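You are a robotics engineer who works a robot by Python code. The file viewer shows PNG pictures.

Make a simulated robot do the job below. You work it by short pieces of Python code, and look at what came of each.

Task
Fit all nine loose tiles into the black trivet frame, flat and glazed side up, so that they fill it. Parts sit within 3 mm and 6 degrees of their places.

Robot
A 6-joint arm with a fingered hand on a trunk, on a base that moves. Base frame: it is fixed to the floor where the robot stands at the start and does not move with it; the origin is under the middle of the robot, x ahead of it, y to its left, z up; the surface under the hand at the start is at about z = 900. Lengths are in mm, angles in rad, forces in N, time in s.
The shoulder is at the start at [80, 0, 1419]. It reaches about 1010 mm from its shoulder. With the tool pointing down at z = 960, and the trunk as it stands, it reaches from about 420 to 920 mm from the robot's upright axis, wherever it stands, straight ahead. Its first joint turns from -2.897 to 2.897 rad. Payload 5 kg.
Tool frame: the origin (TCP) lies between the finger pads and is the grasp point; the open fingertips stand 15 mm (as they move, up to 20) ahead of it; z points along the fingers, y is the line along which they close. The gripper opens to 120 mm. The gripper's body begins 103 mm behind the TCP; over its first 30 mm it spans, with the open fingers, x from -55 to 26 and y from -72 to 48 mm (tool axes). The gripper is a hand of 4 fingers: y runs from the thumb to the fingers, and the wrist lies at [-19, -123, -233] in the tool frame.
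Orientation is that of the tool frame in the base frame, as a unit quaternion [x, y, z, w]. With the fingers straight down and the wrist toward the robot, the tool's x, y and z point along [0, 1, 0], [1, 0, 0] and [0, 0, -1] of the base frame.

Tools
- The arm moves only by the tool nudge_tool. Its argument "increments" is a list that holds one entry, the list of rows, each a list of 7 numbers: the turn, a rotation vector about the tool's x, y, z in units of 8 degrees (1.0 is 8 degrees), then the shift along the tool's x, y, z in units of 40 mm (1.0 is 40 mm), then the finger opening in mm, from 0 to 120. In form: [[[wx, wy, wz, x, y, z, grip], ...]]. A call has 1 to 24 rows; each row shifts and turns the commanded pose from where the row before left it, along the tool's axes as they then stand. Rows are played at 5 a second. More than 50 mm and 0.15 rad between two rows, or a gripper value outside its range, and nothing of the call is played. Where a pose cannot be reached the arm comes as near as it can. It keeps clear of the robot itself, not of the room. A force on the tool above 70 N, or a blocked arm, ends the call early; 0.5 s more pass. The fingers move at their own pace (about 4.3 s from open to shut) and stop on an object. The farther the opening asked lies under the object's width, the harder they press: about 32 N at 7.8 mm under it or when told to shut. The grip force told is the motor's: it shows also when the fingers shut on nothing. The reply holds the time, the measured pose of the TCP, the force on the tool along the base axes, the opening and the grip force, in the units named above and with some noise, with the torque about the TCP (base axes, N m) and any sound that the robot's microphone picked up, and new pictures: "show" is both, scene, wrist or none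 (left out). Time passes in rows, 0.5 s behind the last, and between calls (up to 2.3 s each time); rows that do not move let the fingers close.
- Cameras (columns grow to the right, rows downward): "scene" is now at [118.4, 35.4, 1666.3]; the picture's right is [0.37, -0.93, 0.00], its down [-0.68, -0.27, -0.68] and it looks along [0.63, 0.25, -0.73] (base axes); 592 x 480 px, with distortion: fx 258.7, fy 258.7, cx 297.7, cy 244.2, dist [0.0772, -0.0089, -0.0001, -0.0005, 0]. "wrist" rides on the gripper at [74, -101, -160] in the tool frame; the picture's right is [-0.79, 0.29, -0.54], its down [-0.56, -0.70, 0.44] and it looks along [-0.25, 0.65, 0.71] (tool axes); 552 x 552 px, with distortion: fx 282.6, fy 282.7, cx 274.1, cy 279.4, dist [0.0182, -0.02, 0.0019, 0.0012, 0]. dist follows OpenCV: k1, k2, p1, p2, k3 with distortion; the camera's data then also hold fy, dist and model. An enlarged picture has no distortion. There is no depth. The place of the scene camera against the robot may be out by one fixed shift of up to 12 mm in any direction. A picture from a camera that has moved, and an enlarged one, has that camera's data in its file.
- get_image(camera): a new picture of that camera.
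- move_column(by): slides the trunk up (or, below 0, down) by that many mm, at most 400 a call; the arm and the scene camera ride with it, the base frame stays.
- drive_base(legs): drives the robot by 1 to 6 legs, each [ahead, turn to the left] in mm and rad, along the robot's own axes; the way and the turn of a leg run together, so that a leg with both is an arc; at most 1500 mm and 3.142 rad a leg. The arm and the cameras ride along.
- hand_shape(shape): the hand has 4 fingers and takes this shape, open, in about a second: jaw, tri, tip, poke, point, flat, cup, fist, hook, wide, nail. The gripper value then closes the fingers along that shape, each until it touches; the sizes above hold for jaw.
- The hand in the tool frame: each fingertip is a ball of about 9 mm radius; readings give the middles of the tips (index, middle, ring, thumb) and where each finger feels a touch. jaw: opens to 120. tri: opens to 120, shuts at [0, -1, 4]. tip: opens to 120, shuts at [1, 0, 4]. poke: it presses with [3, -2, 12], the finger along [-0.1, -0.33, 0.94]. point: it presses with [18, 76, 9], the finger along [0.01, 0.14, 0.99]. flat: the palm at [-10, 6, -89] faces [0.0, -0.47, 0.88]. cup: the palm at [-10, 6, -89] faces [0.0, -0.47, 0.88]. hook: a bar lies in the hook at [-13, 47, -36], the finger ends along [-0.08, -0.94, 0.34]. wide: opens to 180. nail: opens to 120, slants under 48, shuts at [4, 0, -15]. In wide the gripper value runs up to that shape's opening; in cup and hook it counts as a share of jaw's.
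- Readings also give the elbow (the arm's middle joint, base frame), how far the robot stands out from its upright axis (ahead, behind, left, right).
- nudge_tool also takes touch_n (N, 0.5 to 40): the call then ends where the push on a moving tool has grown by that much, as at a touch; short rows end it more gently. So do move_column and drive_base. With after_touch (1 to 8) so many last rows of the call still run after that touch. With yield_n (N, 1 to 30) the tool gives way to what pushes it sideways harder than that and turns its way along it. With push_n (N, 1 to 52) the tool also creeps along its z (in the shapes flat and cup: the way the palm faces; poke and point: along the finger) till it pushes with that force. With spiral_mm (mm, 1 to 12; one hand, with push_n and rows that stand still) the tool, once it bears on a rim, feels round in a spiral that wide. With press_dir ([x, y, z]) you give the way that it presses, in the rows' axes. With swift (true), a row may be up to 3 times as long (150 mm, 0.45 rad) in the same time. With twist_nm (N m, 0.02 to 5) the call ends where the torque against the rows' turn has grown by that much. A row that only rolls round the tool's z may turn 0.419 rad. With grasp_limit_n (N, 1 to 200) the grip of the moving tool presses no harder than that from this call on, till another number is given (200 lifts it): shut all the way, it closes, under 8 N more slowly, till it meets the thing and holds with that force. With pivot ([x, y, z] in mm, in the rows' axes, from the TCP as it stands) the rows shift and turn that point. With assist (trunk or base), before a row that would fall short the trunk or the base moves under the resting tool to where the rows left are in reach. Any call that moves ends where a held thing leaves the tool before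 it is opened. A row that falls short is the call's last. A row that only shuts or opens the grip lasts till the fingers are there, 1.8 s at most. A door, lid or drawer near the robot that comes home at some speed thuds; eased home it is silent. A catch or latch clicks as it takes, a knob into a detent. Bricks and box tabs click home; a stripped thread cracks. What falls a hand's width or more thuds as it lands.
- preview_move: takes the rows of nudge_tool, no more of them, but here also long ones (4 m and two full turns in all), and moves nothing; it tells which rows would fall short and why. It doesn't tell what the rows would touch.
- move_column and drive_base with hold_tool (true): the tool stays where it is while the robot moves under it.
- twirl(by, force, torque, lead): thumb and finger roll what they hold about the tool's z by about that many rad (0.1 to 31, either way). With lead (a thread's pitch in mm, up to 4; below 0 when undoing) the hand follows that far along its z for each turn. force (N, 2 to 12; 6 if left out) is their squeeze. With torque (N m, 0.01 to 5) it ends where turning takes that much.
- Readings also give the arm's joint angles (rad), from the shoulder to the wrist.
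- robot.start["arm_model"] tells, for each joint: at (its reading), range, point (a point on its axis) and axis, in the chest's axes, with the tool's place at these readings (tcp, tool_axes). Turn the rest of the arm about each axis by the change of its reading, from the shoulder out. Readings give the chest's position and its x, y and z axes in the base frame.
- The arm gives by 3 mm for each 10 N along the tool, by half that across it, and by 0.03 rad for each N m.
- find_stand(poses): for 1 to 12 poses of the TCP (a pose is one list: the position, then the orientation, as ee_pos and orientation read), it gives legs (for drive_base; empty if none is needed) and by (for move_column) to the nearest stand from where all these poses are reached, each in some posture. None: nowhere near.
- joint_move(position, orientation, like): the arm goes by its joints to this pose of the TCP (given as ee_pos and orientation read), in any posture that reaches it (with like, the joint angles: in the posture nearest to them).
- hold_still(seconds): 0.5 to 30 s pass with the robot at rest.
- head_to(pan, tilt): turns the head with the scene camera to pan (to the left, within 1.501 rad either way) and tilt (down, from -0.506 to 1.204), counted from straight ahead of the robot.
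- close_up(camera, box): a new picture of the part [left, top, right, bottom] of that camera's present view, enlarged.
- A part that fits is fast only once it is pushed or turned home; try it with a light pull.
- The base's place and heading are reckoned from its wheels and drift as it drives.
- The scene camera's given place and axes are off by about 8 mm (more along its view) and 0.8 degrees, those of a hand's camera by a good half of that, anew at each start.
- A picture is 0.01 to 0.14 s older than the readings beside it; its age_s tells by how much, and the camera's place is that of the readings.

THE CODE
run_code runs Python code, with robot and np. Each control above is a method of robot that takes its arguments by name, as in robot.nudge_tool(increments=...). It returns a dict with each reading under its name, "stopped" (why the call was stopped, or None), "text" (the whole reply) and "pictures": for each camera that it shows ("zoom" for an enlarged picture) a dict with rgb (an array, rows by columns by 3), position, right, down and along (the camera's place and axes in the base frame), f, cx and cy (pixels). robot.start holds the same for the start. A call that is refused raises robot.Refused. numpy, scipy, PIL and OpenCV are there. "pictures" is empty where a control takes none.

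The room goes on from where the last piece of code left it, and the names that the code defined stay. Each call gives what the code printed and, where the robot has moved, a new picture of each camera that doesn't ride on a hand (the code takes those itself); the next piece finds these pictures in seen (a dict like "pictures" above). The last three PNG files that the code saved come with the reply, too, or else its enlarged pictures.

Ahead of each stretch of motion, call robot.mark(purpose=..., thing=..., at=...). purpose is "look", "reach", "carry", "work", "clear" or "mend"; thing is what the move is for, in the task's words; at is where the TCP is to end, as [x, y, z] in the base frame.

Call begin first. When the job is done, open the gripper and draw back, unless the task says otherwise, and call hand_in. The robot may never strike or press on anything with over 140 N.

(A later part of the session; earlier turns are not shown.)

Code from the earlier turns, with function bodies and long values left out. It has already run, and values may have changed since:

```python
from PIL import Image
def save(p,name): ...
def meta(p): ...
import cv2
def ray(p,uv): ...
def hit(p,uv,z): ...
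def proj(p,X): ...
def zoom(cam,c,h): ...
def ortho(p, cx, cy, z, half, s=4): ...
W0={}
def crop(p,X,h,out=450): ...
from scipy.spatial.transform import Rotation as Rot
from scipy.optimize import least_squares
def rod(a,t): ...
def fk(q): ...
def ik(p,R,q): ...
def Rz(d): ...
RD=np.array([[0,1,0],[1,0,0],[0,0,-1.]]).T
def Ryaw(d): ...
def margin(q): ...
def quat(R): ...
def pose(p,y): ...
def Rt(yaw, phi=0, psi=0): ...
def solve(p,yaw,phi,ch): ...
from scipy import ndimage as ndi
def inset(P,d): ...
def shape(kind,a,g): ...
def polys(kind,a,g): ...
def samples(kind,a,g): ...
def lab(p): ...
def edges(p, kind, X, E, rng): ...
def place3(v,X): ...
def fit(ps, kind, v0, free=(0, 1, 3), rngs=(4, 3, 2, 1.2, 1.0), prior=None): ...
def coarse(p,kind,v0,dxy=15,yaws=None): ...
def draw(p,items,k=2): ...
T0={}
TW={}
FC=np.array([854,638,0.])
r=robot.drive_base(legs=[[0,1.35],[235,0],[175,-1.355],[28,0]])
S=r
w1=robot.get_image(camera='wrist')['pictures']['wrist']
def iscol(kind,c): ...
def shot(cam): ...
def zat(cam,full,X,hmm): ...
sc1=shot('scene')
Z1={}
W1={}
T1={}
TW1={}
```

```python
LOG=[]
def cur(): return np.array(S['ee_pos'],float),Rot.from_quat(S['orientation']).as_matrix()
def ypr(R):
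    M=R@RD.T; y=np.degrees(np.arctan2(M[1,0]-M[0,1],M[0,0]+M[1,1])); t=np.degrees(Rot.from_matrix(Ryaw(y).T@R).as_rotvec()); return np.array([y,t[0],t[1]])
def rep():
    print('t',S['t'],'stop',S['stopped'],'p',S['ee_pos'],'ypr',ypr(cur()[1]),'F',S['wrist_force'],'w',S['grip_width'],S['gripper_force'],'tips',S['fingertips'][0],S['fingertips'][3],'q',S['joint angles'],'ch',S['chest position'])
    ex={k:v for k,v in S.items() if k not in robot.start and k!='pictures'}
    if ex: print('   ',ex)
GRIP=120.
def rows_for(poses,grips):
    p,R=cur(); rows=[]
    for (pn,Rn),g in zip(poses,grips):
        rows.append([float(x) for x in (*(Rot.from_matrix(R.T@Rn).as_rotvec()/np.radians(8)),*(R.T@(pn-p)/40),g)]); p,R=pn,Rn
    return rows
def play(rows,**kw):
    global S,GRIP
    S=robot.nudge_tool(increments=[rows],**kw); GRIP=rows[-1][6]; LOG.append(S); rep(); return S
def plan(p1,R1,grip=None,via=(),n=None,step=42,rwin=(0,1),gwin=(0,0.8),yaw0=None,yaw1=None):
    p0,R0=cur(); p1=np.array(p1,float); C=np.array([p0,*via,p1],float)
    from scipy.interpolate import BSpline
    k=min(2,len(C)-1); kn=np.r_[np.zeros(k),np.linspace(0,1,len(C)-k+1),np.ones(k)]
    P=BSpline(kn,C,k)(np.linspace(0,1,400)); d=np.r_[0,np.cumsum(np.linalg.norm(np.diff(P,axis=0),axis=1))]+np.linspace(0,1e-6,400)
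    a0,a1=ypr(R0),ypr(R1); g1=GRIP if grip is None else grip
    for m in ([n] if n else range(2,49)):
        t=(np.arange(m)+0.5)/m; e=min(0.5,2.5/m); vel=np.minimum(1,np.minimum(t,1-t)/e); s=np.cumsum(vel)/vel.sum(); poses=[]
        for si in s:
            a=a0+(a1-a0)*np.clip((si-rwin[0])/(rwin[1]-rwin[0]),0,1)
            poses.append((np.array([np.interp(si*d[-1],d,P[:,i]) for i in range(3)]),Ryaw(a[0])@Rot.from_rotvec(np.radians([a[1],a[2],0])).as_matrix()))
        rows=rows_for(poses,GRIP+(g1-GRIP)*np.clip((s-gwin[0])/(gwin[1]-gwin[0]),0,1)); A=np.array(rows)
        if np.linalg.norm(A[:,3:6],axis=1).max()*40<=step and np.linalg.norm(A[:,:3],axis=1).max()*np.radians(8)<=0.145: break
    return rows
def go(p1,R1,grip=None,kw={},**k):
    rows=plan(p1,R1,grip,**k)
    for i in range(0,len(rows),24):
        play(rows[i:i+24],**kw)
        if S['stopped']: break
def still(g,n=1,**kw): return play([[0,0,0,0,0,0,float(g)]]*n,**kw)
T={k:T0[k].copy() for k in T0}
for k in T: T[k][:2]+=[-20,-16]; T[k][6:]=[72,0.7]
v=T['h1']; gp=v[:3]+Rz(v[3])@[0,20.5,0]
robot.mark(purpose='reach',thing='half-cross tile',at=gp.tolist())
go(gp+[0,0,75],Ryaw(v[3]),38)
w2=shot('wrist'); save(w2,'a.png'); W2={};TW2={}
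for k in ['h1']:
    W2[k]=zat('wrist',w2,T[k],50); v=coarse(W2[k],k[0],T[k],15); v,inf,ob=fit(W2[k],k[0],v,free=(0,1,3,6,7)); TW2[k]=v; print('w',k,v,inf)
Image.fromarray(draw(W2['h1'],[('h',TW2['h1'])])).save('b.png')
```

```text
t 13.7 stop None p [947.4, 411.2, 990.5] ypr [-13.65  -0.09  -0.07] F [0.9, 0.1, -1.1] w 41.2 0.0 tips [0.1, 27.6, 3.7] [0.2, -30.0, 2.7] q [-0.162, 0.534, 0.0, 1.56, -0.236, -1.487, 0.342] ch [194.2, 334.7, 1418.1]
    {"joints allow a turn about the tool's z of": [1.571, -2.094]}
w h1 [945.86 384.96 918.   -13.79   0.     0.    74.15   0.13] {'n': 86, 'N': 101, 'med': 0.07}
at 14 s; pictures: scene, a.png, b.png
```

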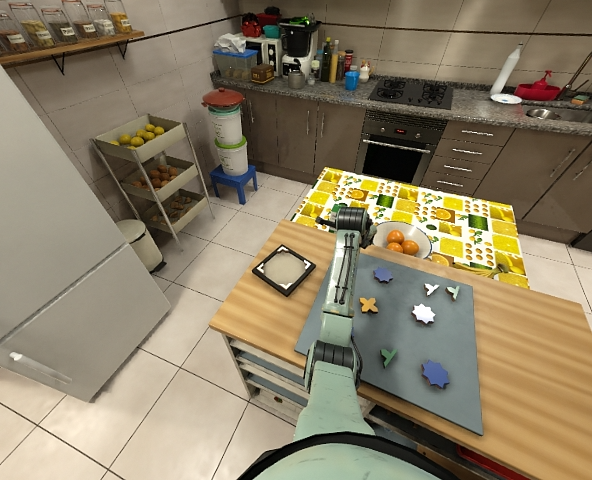

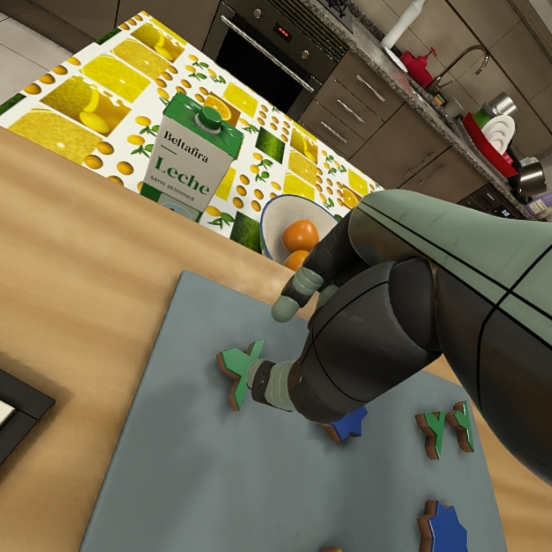

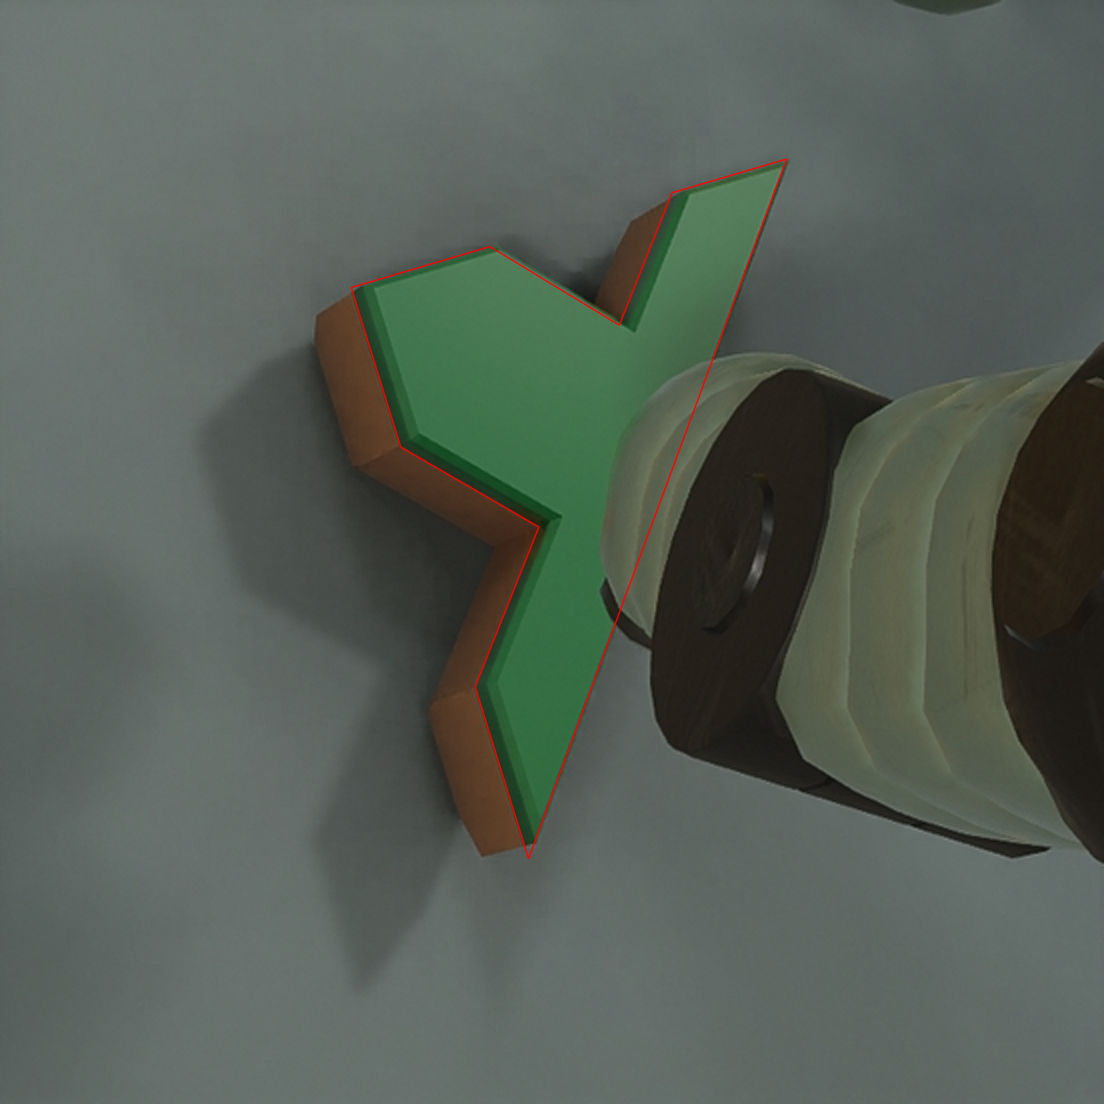

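```python
SH=dict(a=72.,g=0.45,b=0.6,hb=0.6,hg=2.0,hc=12.,H=16.,ch=2.)
def RV(v): return Rot.from_rotvec(np.radians([v[4],v[5],0])).as_matrix()@Rz(v[3])
def lines(kind,sh):
    X,E=samples(kind,sh['a'],sh['g']); N=np.cross(E,[0,0,1.]); z=np.array([0,0,1.])
    return np.array([X-N*sh['b'],X-z*sh['hb'],X-z*sh['hg'],X-z*sh['hc'],X-N*sh['ch']-z*sh['H']]),E,N
def iscol(kind,c):
    L,a,b=c[...,0],c[...,1],c[...,2]
    if kind=='h': return (a<-13)|((L>68)&(a<-2)&(b<14))
    if kind=='s': return (b<-10)|((L>72)&(b<4))
    if kind=='c': return ((b>24)&(L>45))|(L>88)
    return L>62
def samp(I,G): G=G.astype('float32'); return cv2.remap(I,G[...,0],G[...,1],cv2.INTER_LINEAR,borderMode=cv2.BORDER_REPLICATE)
def profiles(p,kind,v,sh,rng,use):
    LN,E,N=lines(kind,sh); R=RV(v); Lw=LN@R.T+v[:3]; Ew=E@R.T; Nw=N@R.T; up=R[:,2]
    V=p['position']-Lw[1]; V/=np.linalg.norm(V,axis=1)[:,None]; vn=(V*Nw).sum(1); vz=V@up
    vis=np.array([vn>-9,(vn*sh['hb']+vz*sh['b'])>0.15*sh['b'],vn>0.12,vn>0.05,(vn*(sh['H']-sh['hc'])-vz*sh['ch'])>0.5])
    I=lab(p); H,W=I.shape[:2]; ins=proj(p,Lw[0]-Nw*(1.0+rng*0.6)); vis&=iscol(kind,samp(I,ins[None])[0])[None]
    vis[[i for i in range(5) if i not in use]]=False
    li,si=np.nonzero(vis); X=Lw[li,si]
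    if len(X)<3: return None
    uv=proj(p,X); ok=(uv>4).all(1)&(uv[:,0]<W-5)&(uv[:,1]<H-5); li,si,X,uv=li[ok],si[ok],X[ok],uv[ok]
    if len(X)<3: return None
    t=proj(p,X+Ew[si])-uv; t/=np.linalg.norm(t,axis=1)[:,None]; n=np.stack([t[:,1],-t[:,0]],1)
    sc=p['f']/np.mean((X-p['position'])@p['along']); m=np.ceil(rng*sc*1.5+3); s=np.arange(-m,m+0.01,0.5)
    acc=sum(samp(I,uv[:,None]+n[:,None]*s[None,:,None]+t[:,None]*dt*sc) for dt in (-.6,-.3,0,.3,.6))/5
    g=np.zeros(acc.shape[:2]); g[:,1:-1]=np.linalg.norm(acc[:,2:]-acc[:,:-2],axis=2); g=ndi.gaussian_filter1d(g,0.8,axis=1)
    return dict(li=li,si=si,X=X,uv=uv,n=n,s=s,g=g,sc=sc)
def match(p,kind,v,sh,rng,use):
    d=profiles(p,kind,v,sh,rng,use)
    if d is None: return None
    g,s=d['g'],d['s']; pk=np.zeros_like(g,bool); pk[:,1:-1]=(g[:,1:-1]>=g[:,2:])&(g[:,1:-1]>g[:,:-2])&(g[:,1:-1]>1.0)
    m=max(1.0,rng*d['sc']); w=np.where(pk&(np.abs(s)<=m),np.minimum(g,6)**0.5*np.exp(-(s/m)**2*1.5),0); j=w.argmax(1).clip(1,len(s)-2); i=np.arange(len(j)); ok=w[i,j]>0
    a,b,c=g[i,j-1],g[i,j],g[i,j+1]; dd=s[j]+0.5*np.clip(0.5*(a-c)/np.minimum(a-2*b+c,-1e-6),-.5,.5)
    if ok.sum()<3: return None
    return dict(p=p,kind=kind,li=d['li'][ok],si=d['si'][ok],q=(d['uv']+d['n']*dd[:,None])[ok],n=d['n'][ok],sc=d['sc'],N=len(j))
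def grid(ps,kind,v,sh,rng=2.0,use=(0,1,2),dz=(0,),dyaw=(0,)):
    best=(-1,v); o=np.arange(-rng,rng+.01,0.15); DX,DY=[a.ravel() for a in np.meshgrid(o,o)]
    for z in dz:
      for yw in dyaw:
        w=v.copy(); d=v[:3]-ps[0]['position']; w[:3]+=d/d[2]*z; w[3]+=yw; tot=np.zeros(len(DX))
        for p in ps:
            d=profiles(p,kind,w,sh,rng,use)
            if d is None: continue
            jx=((proj(p,d['X']+[1,0,0])-d['uv'])*d['n']).sum(1); jy=((proj(p,d['X']+[0,1,0])-d['uv'])*d['n']).sum(1)
            idx=np.clip(np.round((jx[:,None]*DX+jy[:,None]*DY-d['s'][0])*2).astype(int),0,len(d['s'])-1)
            tot+=np.take_along_axis(np.tanh(d['g']/4),idx,1).sum(0)
        j=tot.argmax()
        if tot[j]>best[0]: w[0]+=DX[j]; w[1]+=DY[j]; best=(tot[j],w)
    return best[1]
def resid(o,v,sh,p=None,LN=None):
    LN=lines(o['kind'],sh)[0] if LN is None else LN
    return ((proj(p or o['p'],LN[o['li'],o['si']]@RV(v).T+v[:3])-o['q'])*o['n']).sum(1)
def fine(ps,kind,v0,free=(0,1,3),fs=(),rngs=(0.6,0.4,0.3,0.3),use=(0,1,2),sh=None):
    if isinstance(ps,dict): ps=[ps]
    v=np.array(list(v0)[:6]+[0,0][len(v0)-4:],float); sh=dict(sh or SH); free=list(free)
    for rng in rngs:
        ob=[o for o in (match(p,kind,v,sh,rng,use) for p in ps) if o]
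        if not ob: return v,dict(n=0),[]
        x0=np.r_[v[free],[sh[k] for k in fs]]
        def res(x):
            w=v.copy(); w[free]=x[:len(free)]; s2=dict(sh,**dict(zip(fs,x[len(free):]))); LN=lines(kind,s2)[0]
            return np.concatenate([resid(o,w,s2,LN=LN) for o in ob]+[0.02*(x-x0)])
        s=least_squares(res,x0,loss='cauchy',f_scale=0.5); v[free]=s.x[:len(free)]; sh.update(zip(fs,s.x[len(free):]))
    sd=0.5*np.sqrt(np.diag(np.linalg.pinv(s.jac.T@s.jac)))
    return v,dict(n=sum(len(o['li']) for o in ob),N=sum(o['N'] for o in ob),med=round(float(np.median(np.abs(s.fun))),2),sd=sd.round(2).tolist(),**{k:round(float(sh[k]),2) for k in fs}),ob
def draw(p,items,k=2,ob=(),full=False):
    im=cv2.resize(np.asarray(p['rgb']).astype('uint8'),None,fx=k,fy=k,interpolation=cv2.INTER_CUBIC)
    for it in items:
        kind,v=it[:2]; col=it[2] if len(it)>2 else (255,0,0); v=np.array(list(v)[:6]+[0,0][len(v)-4:],float)
        for g,z in [(SH['g']+SH['b'],0)]+([(SH['g'],-SH['hc']),(SH['g']+SH['ch'],-SH['H'])] if full else []):
          for P in polys(kind,SH['a'],g):
            uv=(proj(p,np.c_[P,np.full(len(P),z)]@RV(v).T+v[:3])+0.5)*k-0.5
            cv2.polylines(im,[np.round(uv.clip(-2e4,2e4)*16).astype('int32')],True,col if z==0 else (255,255,0),1,cv2.LINE_AA,shift=4)
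    for o in ob:
        if o['p']['rgb'] is p['rgb']:
            for q in o['q']: cv2.circle(im,tuple(np.round((q+.5)*k-.5).astype(int).tolist()),1,(255,0,255),-1)
    return im
def out(im,n): Image.fromarray(im).save(n+'.png')
for nm,p,v in (('2',W2['h1'],TW2['h1']),('1',W1['h1'],TW1['h1']),('0',W0['h1'],TW['h1']),('0h2',W0['h2'],TW['h2']),('0h3',W0['h3'],TW['h3'])):
    v=grid([p],'h',v[:6].copy(),SH,dz=(-4,-2,0,2,4)); print(v[2]); d=v[:3]-p['position']; k=(918-p['position'][2])/d[2]; v[:3]=p['position']+d*k
    v,inf,ob=fine(p,'h',v,fs=('a','g','b','hb','hg','hc'),use=(0,1,2,3),rngs=(0.6,0.6,.4,.3),sh=dict(SH,a=72*k)); print(nm,v,inf)
    if nm=='2': out(draw(p,[('h',v)],ob=ob,full=True),'a')
    if nm=='0': out(draw(p,[('h',v)],ob=ob,full=True),'b')
for k,p,v in (('c',W1['c'],TW1['c']),('s',W1['s1'],TW1['s1']),('s',W0['s1'],TW['s1']),('s',W0['s4'],TW['s4'])):
    v=grid([p],k,v[:6].copy(),SH); v,inf,ob=fine(p,k,v,fs=('a','g','b','hb','hg','hc') if k=='c' else ('g','b','hb','hg','hc'),use=(0,1,2,3),rngs=(0.6,0.6,.4,.3)); print(k,v,inf)
```

```text
920.0
2 [947.56 383.74 918.   -13.83   0.     0.  ] {'n': 158, 'N': 209, 'med': 0.14, 'sd': [0.03, 0.03, 0.03, 0.1, 0.03, 0.03, 0.09, 0.09, 0.12], 'a': 72.41, 'g': 0.34, 'b': 0.6, 'hb': 1.07, 'hg': 3.29, 'hc': 12.47}
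920.0
1 [943.72 390.   918.   -13.91   0.     0.  ] {'n': 211, 'N': 223, 'med': 0.18, 'sd': [0.03, 0.03, 0.04, 0.17, 0.03, 0.03, 0.19, 0.2, 0.2], 'a': 71.16, 'g': 0.36, 'b': 0.35, 'hb': 3.65, 'hg': 3.56, 'hc': 12.31}
920.0
0 [960.33 404.12 918.   -13.34   0.     0.  ] {'n': 233, 'N': 254, 'med': 0.05, 'sd': [0.05, 0.04, 0.04, 0.26, 0.19, 0.19, 0.23, 0.23, 0.24], 'a': 72.98, 'g': 0.86, 'b': 0.34, 'hb': 1.07, 'hg': 3.45, 'hc': 13.28}
916.0
0h2 [954.29 131.22 918.   -30.49   0.     0.  ] {'n': 194, 'N': 267, 'med': 0.07, 'sd': [0.04, 0.04, 0.05, 0.31, 0.1, 0.07, 0.16, 0.16, 0.16], 'a': 71.83, 'g': 0.5, 'b': 0.49, 'hb': 0.96, 'hg': 0.96, 'hc': 13.57}
920.0
0h3 [976.01  59.44 918.   -12.73   0.     0.  ] {'n': 254, 'N': 263, 'med': 0.1, 'sd': [0.04, 0.04, 0.04, 0.24, 0.04, 0.04, 0.11, 0.12, 0.2], 'a': 71.44, 'g': 0.32, 'b': 0.62, 'hb': 3.01, 'hg': 2.96, 'hc': 12.17}
c [794.62 307.25 918.   -23.92   0.     0.  ] {'n': 210, 'N': 284, 'med': 0.08, 'sd': [0.02, 0.03, 0.03, 0.09, 0.03, 0.03, 0.17, 0.2, 0.22], 'a': 72.51, 'g': 0.41, 'b': 0.6, 'hb': 2.4, 'hg': 2.3, 'hc': 11.84}
s [938.25 282.65 918.    -6.29   0.     0.  ] {'n': 233, 'N': 266, 'med': 0.3, 'sd': [0.02, 0.02, 0.04, 0.03, 0.03, 0.25, 0.19, 0.19], 'g': 0.29, 'b': 0.51, 'hb': 2.26, 'hg': 2.92, 'hc': 11.8}
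s [956.36 298.22 918.    -5.73   0.     0.  ] {'n': 236, 'N': 266, 'med': 0.15, 'sd': [0.03, 0.02, 0.04, 0.03, 0.04, 0.07, 0.07, 0.13], 'g': 0.41, 'b': 0.69, 'hb': 0.79, 'hg': 2.93, 'hc': 13.17}
s [679.59 119.49 918.   -16.69   0.     0.  ] {'n': 210, 'N': 238, 'med': 0.14, 'sd': [0.02, 0.01, 0.03, 0.01, 0.02, 0.17, 25.0, 0.27], 'g': 0.37, 'b': 0.46, 'hb': 2.22, 'hg': 2.0, 'hc': 13.31}
at 14 s; pictures: a.png, b.png
```

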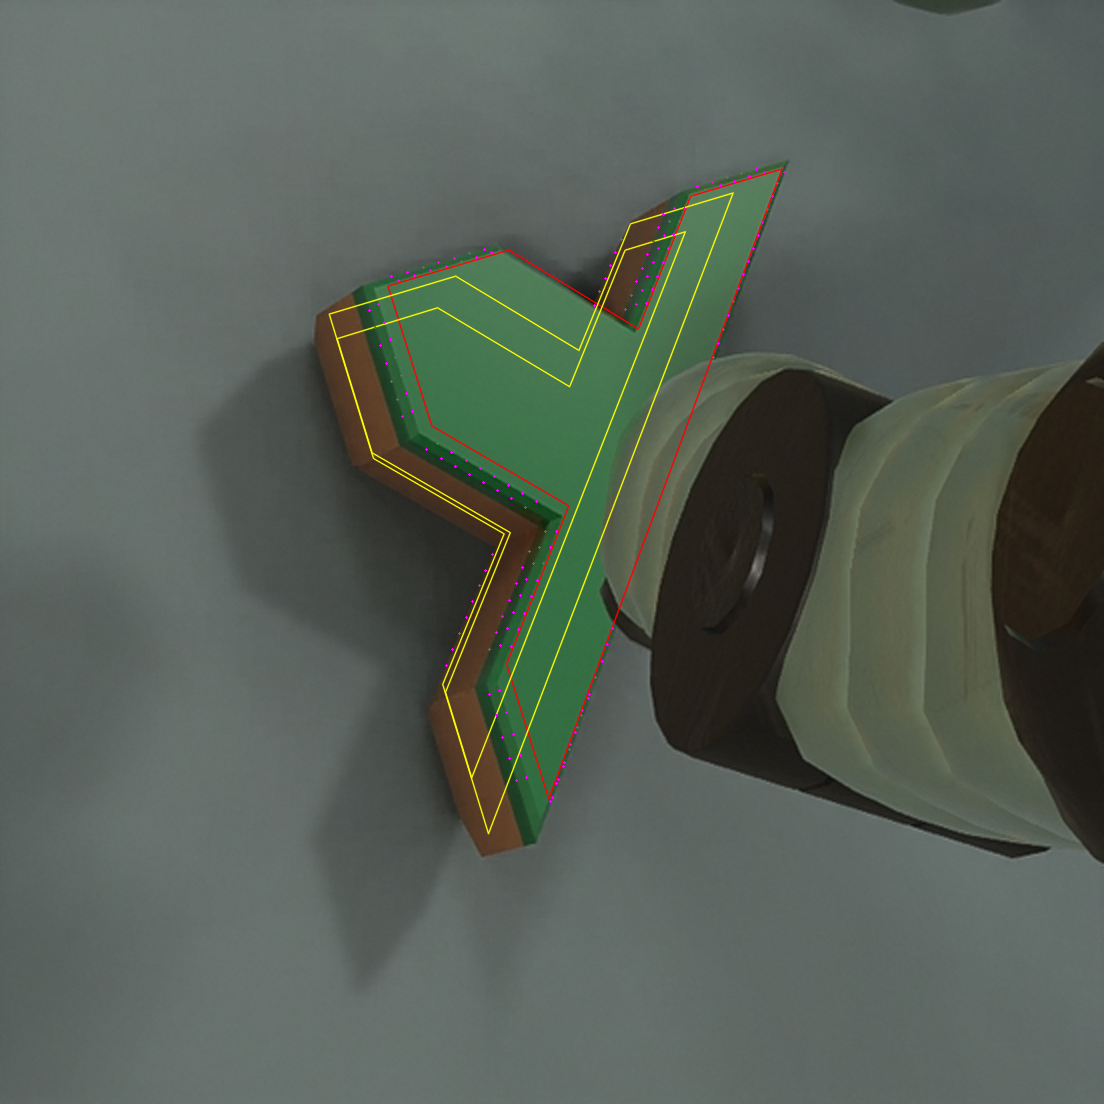

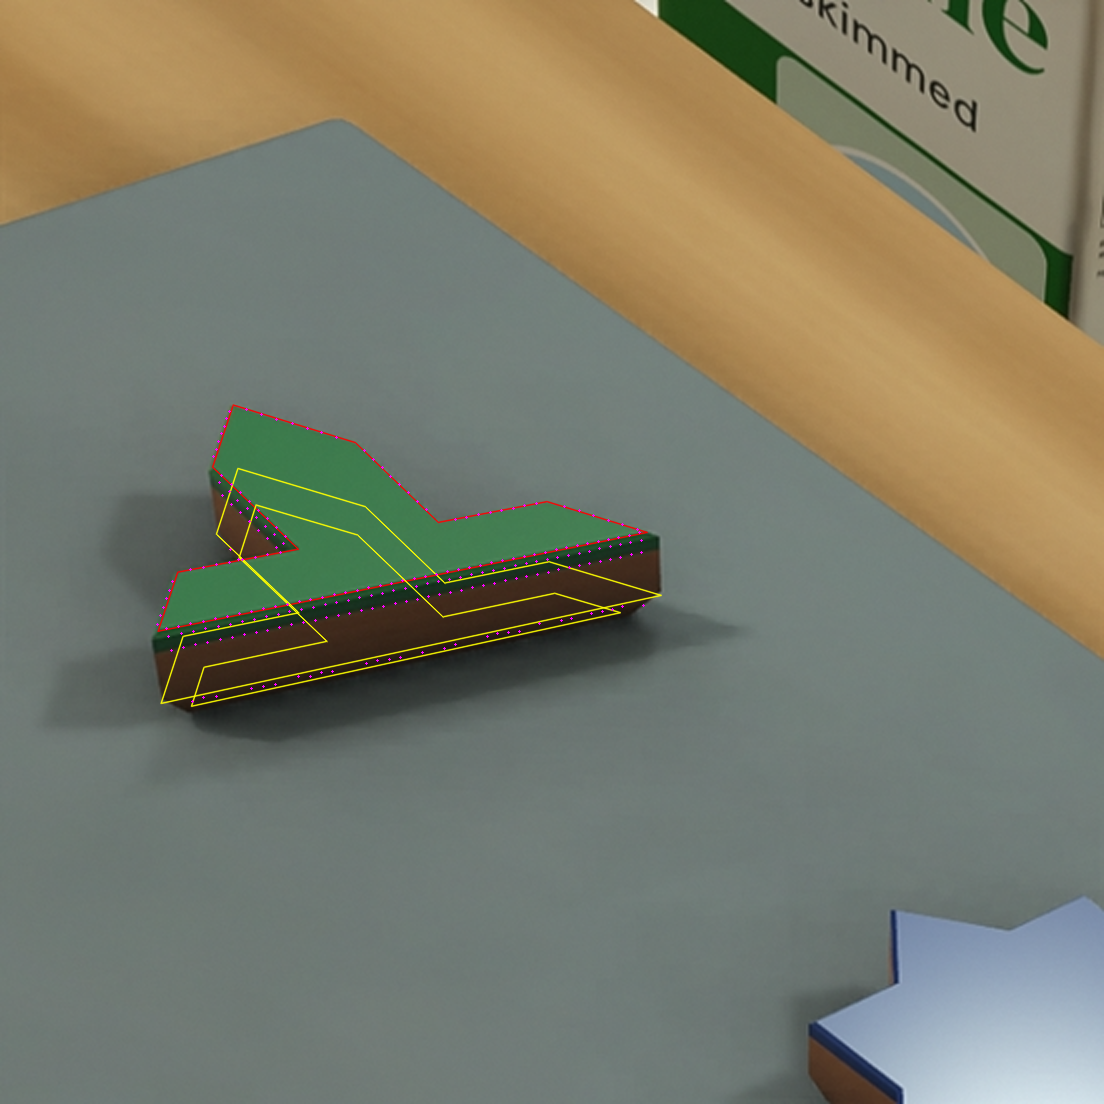

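```python
SH.update(g=0.4,b=0.7,hb=0.8,hg=3.0,hc=13.,H=18.)
def rescale(p,v,z):
    v=v.copy(); d=v[:3]-p['position']; k=(z-p['position'][2])/d[2]; v[:3]=p['position']+d*k; return v,k
def locate(p,kind,v0,dxy=12,dz=np.arange(-8,10.1,1.0),zfree=True):
    v=coarse(p,kind,v0,dxy,yaws=v0[3]+np.arange(-4,5,2)); v=fit(p,kind,v,free=(0,1,3))[0][:6]
    v=grid([p],kind,v,SH,dz=dz,use=(0,1,2,3))
    return fine(p,kind,v,free=(0,1,2,3) if zfree else (0,1,3))
for k in ['h2','h3','s2']: W2[k]=zat('wrist',w2,T[k],50)
OBS=[]; ims=[]
for st,Ws,TT in ((0,W0,TW),(1,W1,TW1),(2,W2,T)):
    for k,p in Ws.items():
        v,inf,ob=locate(p,k[0],TT[k],20); print(st,k,v,inf); OBS.append([st,k,p,v,ob])
        if st==2: ims.append(draw(p,[(k[0],v)],k=1,ob=ob))
        if (st,k)==(2,'h1'): out(draw(p,[(k[0],v)],ob=ob,full=True),'a'); print(fine(p,'h',v,fs=('a','g','b','hb','hg','hc'),use=(0,1,2,3))[:2])
out(np.vstack([np.hstack(ims[:2]),np.hstack(ims[2:])]),'b')
```

```text
0 h1 [963.1  406.7  914.56 -13.31   0.     0.  ] {'n': 208, 'N': 221, 'med': 0.2, 'sd': [0.52, 0.51, 0.69, 0.05]}
0 s1 [956.58 298.34 917.74  -5.73   0.     0.  ] {'n': 225, 'N': 238, 'med': 0.15, 'sd': [0.18, 0.12, 0.25, 0.04]}
0 h2 [954.68 131.2  917.5  -30.48   0.     0.  ] {'n': 193, 'N': 237, 'med': 0.2, 'sd': [0.52, 0.09, 0.69, 0.05]}
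0 h3 [973.9   59.29 920.62 -12.61   0.     0.  ] {'n': 176, 'N': 196, 'med': 0.27, 'sd': [0.64, 0.03, 0.8, 0.07]}
0 s2 [850.82 157.31 918.32  15.73   0.     0.  ] {'n': 221, 'N': 266, 'med': 0.23, 'sd': [0.13, 0.04, 0.26, 0.04]}
0 s4 [679.42 119.38 917.44 -16.69   0.     0.  ] {'n': 163, 'N': 224, 'med': 0.22, 'sd': [0.03, 0.03, 0.19, 0.03]}
0 c [813.54 321.57 917.5  -23.36   0.     0.  ] {'n': 137, 'N': 168, 'med': 0.14, 'sd': [0.17, 0.19, 0.38, 0.05]}
1 h1 [943.24 389.86 918.46 -13.96   0.     0.  ] {'n': 163, 'N': 223, 'med': 0.3, 'sd': [0.16, 0.02, 0.52, 0.05]}
1 s1 [937.5  283.42 920.09  -6.34   0.     0.  ] {'n': 175, 'N': 266, 'med': 0.16, 'sd': [0.07, 0.07, 0.23, 0.04]}
1 c [794.71 308.54 923.43 -23.93   0.     0.  ] {'n': 162, 'N': 270, 'med': 0.3, 'sd': [0.02, 0.08, 0.32, 0.04]}
1 s2 [830.38 143.44 920.91  15.16   0.     0.  ] {'n': 188, 'N': 261, 'med': 0.24, 'sd': [0.02, 0.15, 0.25, 0.04]}
2 h1 [943.68 388.48 925.89 -15.35   0.     0.  ] {'n': 154, 'N': 207, 'med': 0.52, 'sd': [0.12, 0.16, 0.35, 0.06]}
(array([943.8 , 388.35, 925.89, -15.12,   0.  ,   0.  ]), {'n': 167, 'N': 207, 'med': 0.43, 'sd': [0.03, 0.04, 0.06, 0.17, 0.06, 0.05, 0.15, 0.16, 0.15], 'a': 72.35, 'g': 0.73, 'b': 0.29, 'hb': 1.6, 'hg': 3.7, 'hc': 13.4})
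2 h2 [934.13 115.45 928.41 -31.14   0.     0.  ] {'n': 165, 'N': 183, 'med': 0.18, 'sd': [0.09, 0.46, 0.27, 0.05]}
2 h3 [954.92  43.95 928.85 -13.3    0.     0.  ] {'n': 190, 'N': 195, 'med': 0.12, 'sd': [0.12, 0.52, 0.26, 0.06]}
2 s2 [832.99 133.08 922.16  17.91   0.     0.  ] {'n': 67, 'N': 121, 'med': 0.39, 'sd': [0.07, 1.27, 0.83, 0.19]}
at 14 s; pictures: a.png, b.png
```

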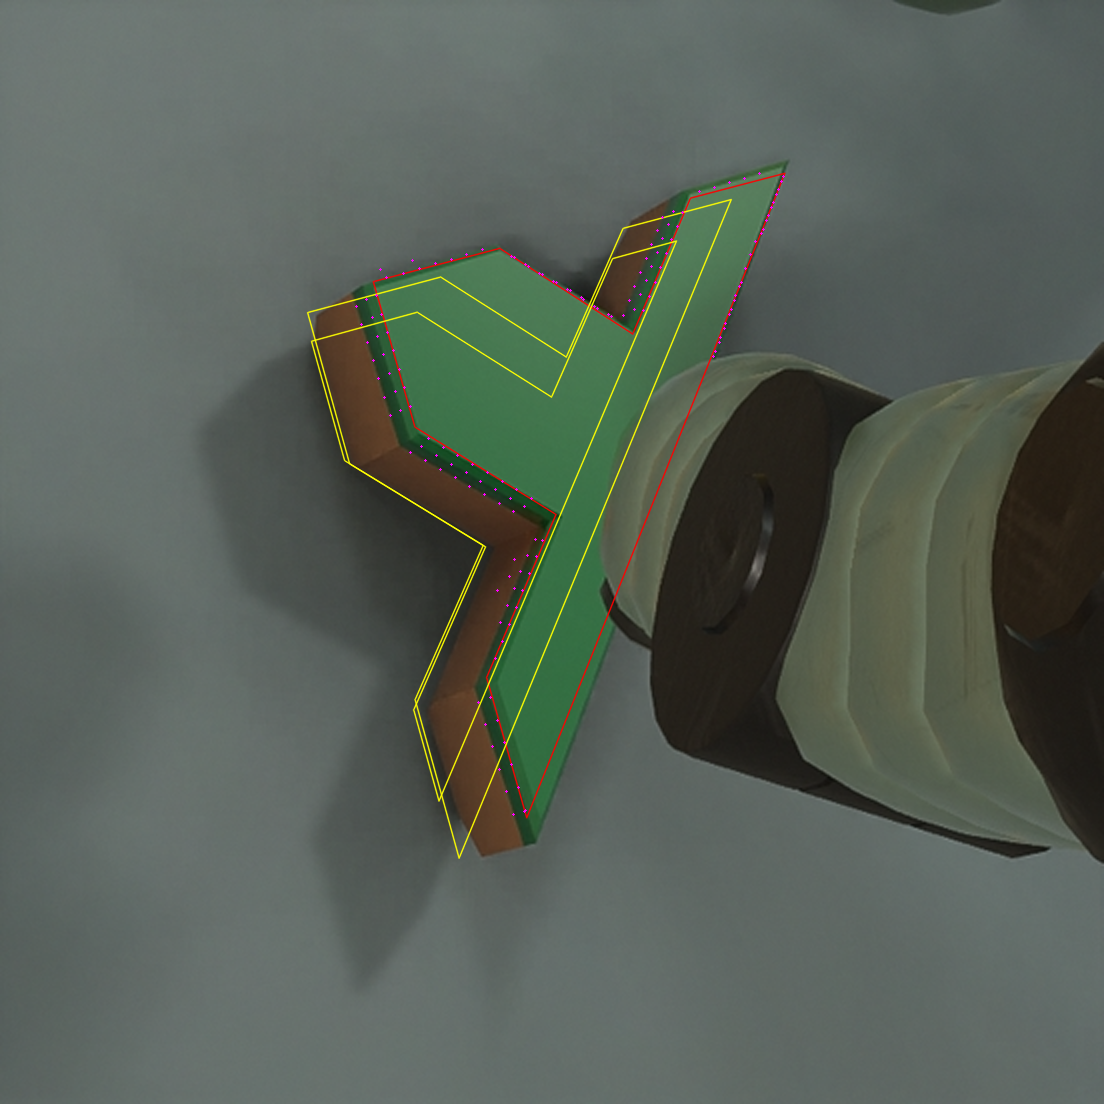

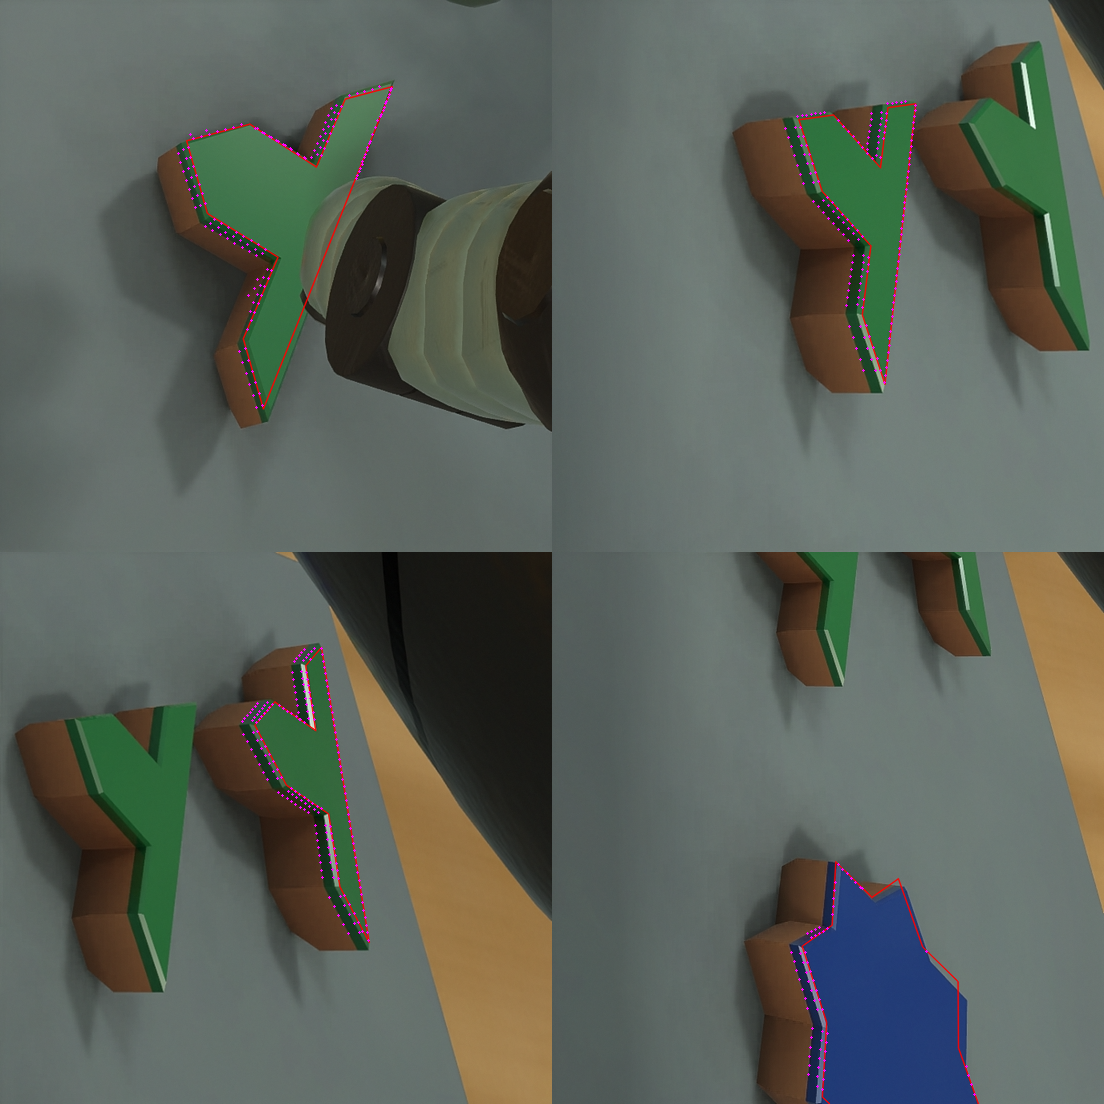

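```python
print({k:v for k,v in meta(W2['h1']).items() if k not in ('_lab','S')},W2['h1']['rgb'].shape)
def local(p,v,half=40,s=12,c=(0,0),z=0):
    n=int(2*half*s); g=(np.arange(n)+0.5)/s-half; U,V=np.meshgrid(g+c[0],-g+c[1])
    uv=proj(p,np.stack([U.ravel(),V.ravel(),np.full(U.size,z)],1)@RV(v).T+v[:3]).reshape(n,n,2).astype('float32')
    return cv2.remap(np.asarray(p['rgb']).astype('uint8'),uv[...,0],uv[...,1],cv2.INTER_CUBIC)
def lpoly(im,P,half=40,s=12,c=(0,0),col=(255,0,0)):
    cv2.polylines(im,[np.round((np.stack([half+P[:,0]-c[0],half-P[:,1]+c[1]],1)*s-.5)*16).astype('int32')],True,col,1,cv2.LINE_AA,shift=4); return im
ims=[]
for p,v in ((W2['h1'],rescale(W2['h1'],TW2['h1'],925)[0]),(W1['h1'],TW1['h1']),(W0['h1'],TW['h1']),(W0['h3'],TW['h3'])):
    im=local(p,v,40,10,(0,17)); lpoly(im,shape('h',72,1.1),40,10,(0,17)); ims.append(im[170:630])
out(np.vstack([np.hstack(ims[:2]),np.hstack(ims[2:])]),'a')
im=local(W1['c'],TW1['c']); lpoly(im,shape('c',72,1.1)); out(im,'b')
```

```text
{'position': array([ 866.7,  505.3, 1151.6]), 'right': array([ 0.09, -0.83,  0.54]), 'down': array([-0.81, -0.38, -0.44]), 'along': array([ 0.58, -0.4 , -0.71]), 'f': 1347.0, 'cx': 433.4, 'cy': -200.1, 'age_s': 0.111, 'cam': 'wrist'} (552, 552, 3)
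at 14 s; pictures: a.png, b.png
```

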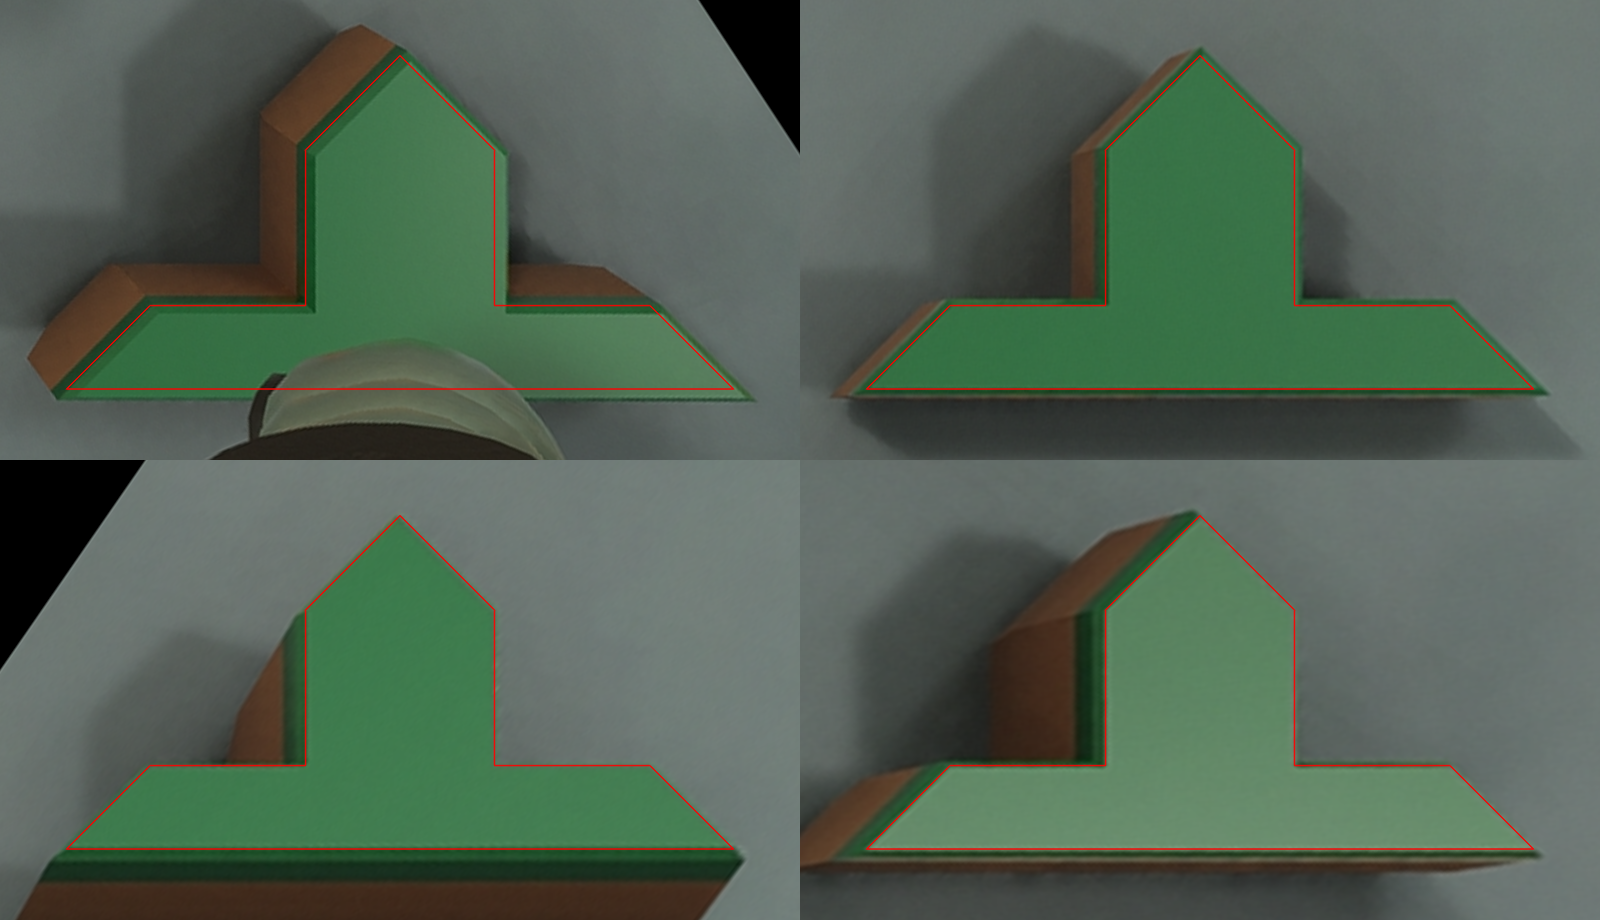

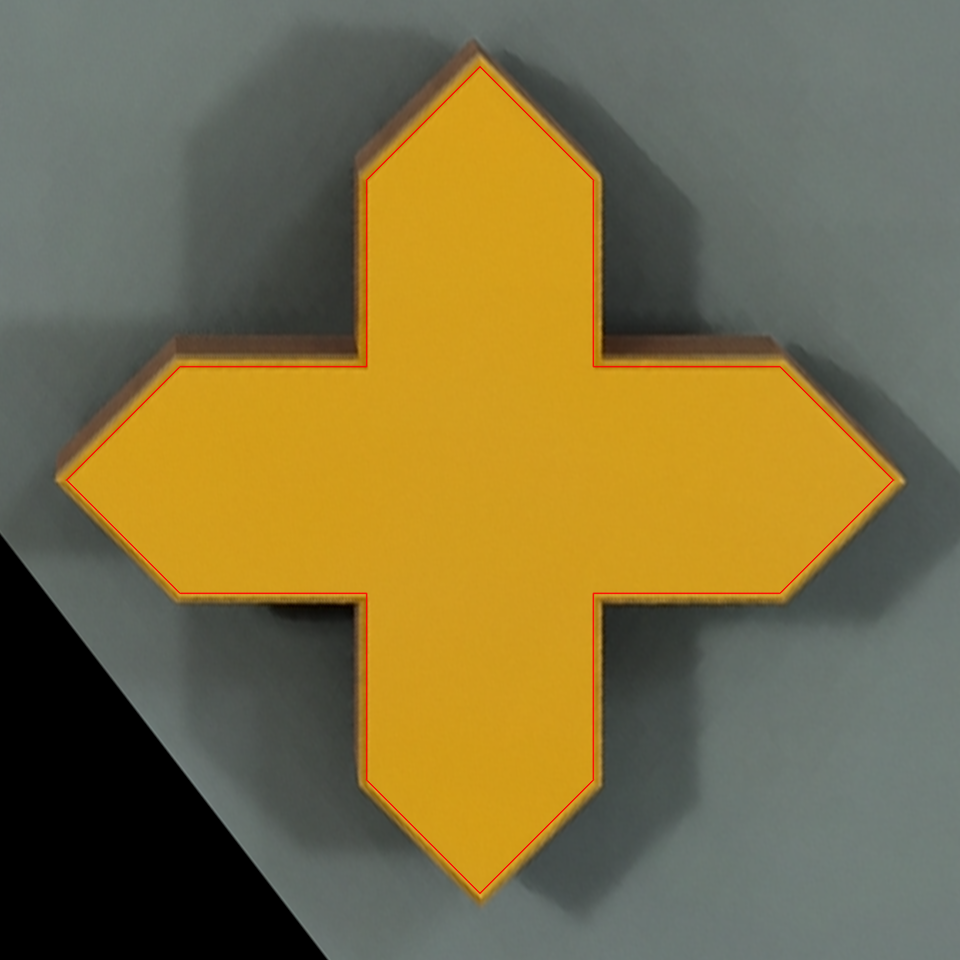

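```python
def chroma(p):
    if '_chr' not in p:
        I=cv2.GaussianBlur(np.asarray(p['rgb']).astype('float32'),(0,0),0.8); p['_chr']=I/(I.sum(2,keepdims=True)+15)
    return p['_chr']
def feat(p,kind):
    k='_f'+kind
    if k not in p:
        c=chroma(p); L=lab(p)[...,0]
        if kind=='h': f=np.clip((c[...,1]-0.5*(c[...,0]+c[...,2])-0.03)/0.14,0,1); f=np.maximum(f,np.clip((L-76)/10,0,1))
        elif kind=='s': f=np.clip((c[...,2]-0.5*(c[...,0]+c[...,1])-0.02)/0.12,0,1); f=np.maximum(f,np.clip((L-76)/10,0,1)*(lab(p)[...,2]<4))
        elif kind=='c': f=np.clip((c[...,1]-c[...,2]-0.13)/0.14,0,1)*np.clip((c[...,0]-c[...,1]+0.02)/0.05,0,1); f=np.maximum(f,np.clip((L-78)/8,0,1))
        else: f=np.clip((L-25)/65,0,1)
        p[k]=f.astype('float32')
    return p[k]
def silmatch(p,kind,v,sh,rng):
    LN,E,N=lines(kind,sh); R=RV(v); Lw=LN@R.T+v[:3]; Ew=E@R.T; Nw=N@R.T
    V=p['position']-Lw[1]; V/=np.linalg.norm(V,axis=1)[:,None]; vn=(V*Nw).sum(1); vz=V@R[:,2]
    li=np.where(vn>0,2,np.where(vn*sh['hb']+vz*sh['b']>0,1,0)); si=np.arange(len(li))
    if kind in 'Fq': li=np.minimum(li,1)
    X=Lw[li,si]; uv=proj(p,X); t=proj(p,X+Ew)-uv; t/=np.linalg.norm(t,axis=1)[:,None]; n=np.stack([t[:,1],-t[:,0]],1); n*=np.sign((n*(proj(p,X+Nw)-uv)).sum(1))[:,None]
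    sc=p['f']/np.mean((X-p['position'])@p['along']); m=np.ceil(max(3,rng*sc))+1; s=np.arange(-m,m+.01,0.5); I=feat(p,kind); H,W=I.shape
    acc=sum(samp(I,uv[:,None]+n[:,None]*s[None,:,None]+t[:,None]*dt*sc) for dt in (-.5,0,.5))/3
    g=np.zeros(acc.shape); g[:,2:-2]=acc[:,:-4]-acc[:,4:]; j=g.argmax(1); q=uv+n*s[j][:,None]
    gt=np.abs(samp(I,(q+t)[None])[0]-samp(I,(q-t)[None])[0])
    ok=(g[si,j]>(0.12 if kind not in 'Fq' else 0.05))&(gt<0.4*g[si,j])&(q>3).all(1)&(q[:,0]<W-4)&(q[:,1]<H-4)
    if kind in 'Fq': ok&=samp(I,(q-n*2*sc)[None])[0]>0.55
    if ok.sum()<3: return None
    return dict(p=p,kind=kind,li=li[ok],si=si[ok],q=q[ok],n=n[ok],sc=sc,N=len(j))
def sil(ps,kind,v0,free=(0,1,2,3),rngs=(5,4,3,2,1.5,1),pw=0.02):
    if isinstance(ps,dict): ps=[ps]
    v=np.array(list(v0)[:6]+[0,0][len(v0)-4:],float); free=list(free); LN=lines(kind,SH)[0]; x0=v[free].copy()
    for rng in rngs:
        ob=[o for o in (silmatch(p,kind,v,SH,rng) for p in ps) if o]
        if not ob: return v,dict(n=0),[]
        def res(x):
            w=v.copy(); w[free]=x; return np.concatenate([resid(o,w,SH,LN=LN)/o['sc'] for o in ob]+[pw*(x-x0)])
        s=least_squares(res,v[free],loss='cauchy',f_scale=rng/6); v[free]=s.x
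    return v,dict(n=sum(len(o['li']) for o in ob),N=sum(o['N'] for o in ob),med=round(float(np.median(np.abs(s.fun))),2)),ob
def locate(p,kind,v0,dxy=12,free=(0,1,2,3)):
    v=coarse(p,kind,v0,dxy,yaws=[v0[3]]) if dxy else v0
    v1,i1,_=sil(p,kind,v,free); v,inf,ob=fine(p,kind,v1,free); inf['sil']=(i1.get('n'),i1.get('med'),(v1-v)[:4].round(1).tolist()); return v,inf,ob
OBS=[]; ims=[]
for st,Ws,TT in ((0,W0,TW),(1,W1,TW1),(2,W2,T)):
    for k,p in Ws.items():
        v,inf,ob=locate(p,k[0],TT[k],25); print(st,k,v,inf); OBS.append([st,k,p,v,ob])
        if st==2: ims.append(draw(p,[(k[0],v)],k=1,ob=ob,full=True))
        if st==2 and k[0]=='h': print(fine(p,'h',v,fs=('a','g','b','hb','hg','hc'),use=(0,1,2,3))[:2])
out(np.vstack([np.hstack(ims[:2]),np.hstack(ims[2:])]),'b')
```

```text
0 h1 [963.12 406.72 914.53 -13.31   0.     0.  ] {'n': 208, 'N': 221, 'med': 0.2, 'sd': [0.52, 0.51, 0.69, 0.05], 'sil': (99, 0.04, [2.8, 2.8, -3.6, -0.1])}
0 s1 [956.59 298.35 917.72  -5.72   0.     0.  ] {'n': 224, 'N': 238, 'med': 0.15, 'sd': [0.19, 0.12, 0.25, 0.04], 'sil': (111, 0.13, [2.2, 1.4, -2.5, 0.1])}
0 h2 [954.67 131.19 917.52 -30.48   0.     0.  ] {'n': 192, 'N': 237, 'med': 0.2, 'sd': [0.52, 0.09, 0.69, 0.05], 'sil': (100, 0.02, [7.8, 1.6, -9.8, 0.1])}
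0 h3 [973.94  59.29 920.57 -12.61   0.     0.  ] {'n': 176, 'N': 196, 'med': 0.27, 'sd': [0.64, 0.03, 0.79, 0.07], 'sil': (100, 0.01, [7.6, -0.0, -9.2, -0.2])}
0 s2 [850.84 157.31 918.28  15.73   0.     0.  ] {'n': 219, 'N': 266, 'med': 0.23, 'sd': [0.13, 0.04, 0.26, 0.04], 'sil': (111, 0.13, [1.5, 0.4, -2.4, -0.0])}
0 s4 [679.43 119.39 917.42 -16.69   0.     0.  ] {'n': 161, 'N': 224, 'med': 0.22, 'sd': [0.03, 0.03, 0.19, 0.03], 'sil': (112, 0.09, [0.2, 0.1, -0.1, 0.0])}
0 c [813.54 321.58 917.49 -23.36   0.     0.  ] {'n': 137, 'N': 168, 'med': 0.13, 'sd': [0.17, 0.19, 0.38, 0.05], 'sil': (66, 0.1, [4.7, 5.5, -10.3, 0.2])}
1 h1 [943.22 389.86 918.53 -13.96   0.     0.  ] {'n': 165, 'N': 223, 'med': 0.31, 'sd': [0.16, 0.02, 0.53, 0.05], 'sil': (101, 0.0, [1.6, -0.1, -4.5, -0.0])}
1 s1 [937.51 283.41 920.08  -6.34   0.     0.  ] {'n': 177, 'N': 266, 'med': 0.16, 'sd': [0.07, 0.07, 0.23, 0.04], 'sil': (112, 0.07, [0.4, -0.5, -0.7, 0.1])}
1 c [794.71 307.92 919.26 -23.91   0.     0.  ] {'n': 136, 'N': 270, 'med': 0.06, 'sd': [0.02, 0.06, 0.26, 0.03], 'sil': (120, 0.11, [-0.1, -1.2, -3.9, 0.1])}
1 s2 [830.38 143.44 920.9   15.16   0.     0.  ] {'n': 189, 'N': 261, 'med': 0.24, 'sd': [0.02, 0.15, 0.25, 0.04], 'sil': (111, 0.03, [0.2, -1.0, -1.2, 0.1])}
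2 h1 [943.73 388.29 926.67 -13.83   0.     0.  ] {'n': 196, 'N': 200, 'med': 0.2, 'sd': [0.07, 0.09, 0.2, 0.03], 'sil': (84, 0.06, [0.5, -0.6, -1.3, -0.1])}
(array([943.77, 388.26, 926.67, -13.81,   0.  ,   0.  ]), {'n': 225, 'N': 238, 'med': 0.13, 'sd': [0.02, 0.02, 0.03, 0.09, 0.02, 0.02, 0.05, 0.06, 0.14], 'a': 72.22, 'g': 0.54, 'b': 0.54, 'hb': 1.03, 'hg': 3.27, 'hc': 12.29})
2 h2 [934.13 115.48 928.43 -31.14   0.     0.  ] {'n': 165, 'N': 183, 'med': 0.18, 'sd': [0.09, 0.46, 0.27, 0.05], 'sil': (97, 0.02, [0.0, -0.2, -0.1, -0.1])}
(array([934.16, 115.49, 928.43, -31.12,   0.  ,   0.  ]), {'n': 165, 'N': 219, 'med': 0.09, 'sd': [0.03, 0.04, 0.05, 0.19, 0.07, 0.06, 0.05, 0.05, 25.0], 'a': 72.17, 'g': 0.51, 'b': 0.57, 'hb': 0.78, 'hg': 3.11, 'hc': 13.0})
2 h3 [954.92  43.95 928.85 -13.3    0.     0.  ] {'n': 190, 'N': 195, 'med': 0.12, 'sd': [0.12, 0.52, 0.26, 0.06], 'sil': (97, 0.0, [0.9, -4.1, -2.0, -0.1])}
(array([954.91,  43.92, 928.85, -13.27,   0.  ,   0.  ]), {'n': 203, 'N': 243, 'med': 0.06, 'sd': [0.03, 0.04, 0.05, 0.19, 0.07, 0.05, 0.05, 0.05, 0.1], 'a': 72.28, 'g': 0.56, 'b': 0.57, 'hb': 0.82, 'hg': 3.14, 'hc': 13.91})
2 s2 [831.61 143.67 929.07  15.15   0.     0.  ] {'n': 123, 'N': 135, 'med': 0.15, 'sd': [0.03, 0.41, 0.26, 0.05], 'sil': (63, 0.11, [-0.1, 0.1, 0.2, 0.1])}
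at 14 s; pictures: b.png
```

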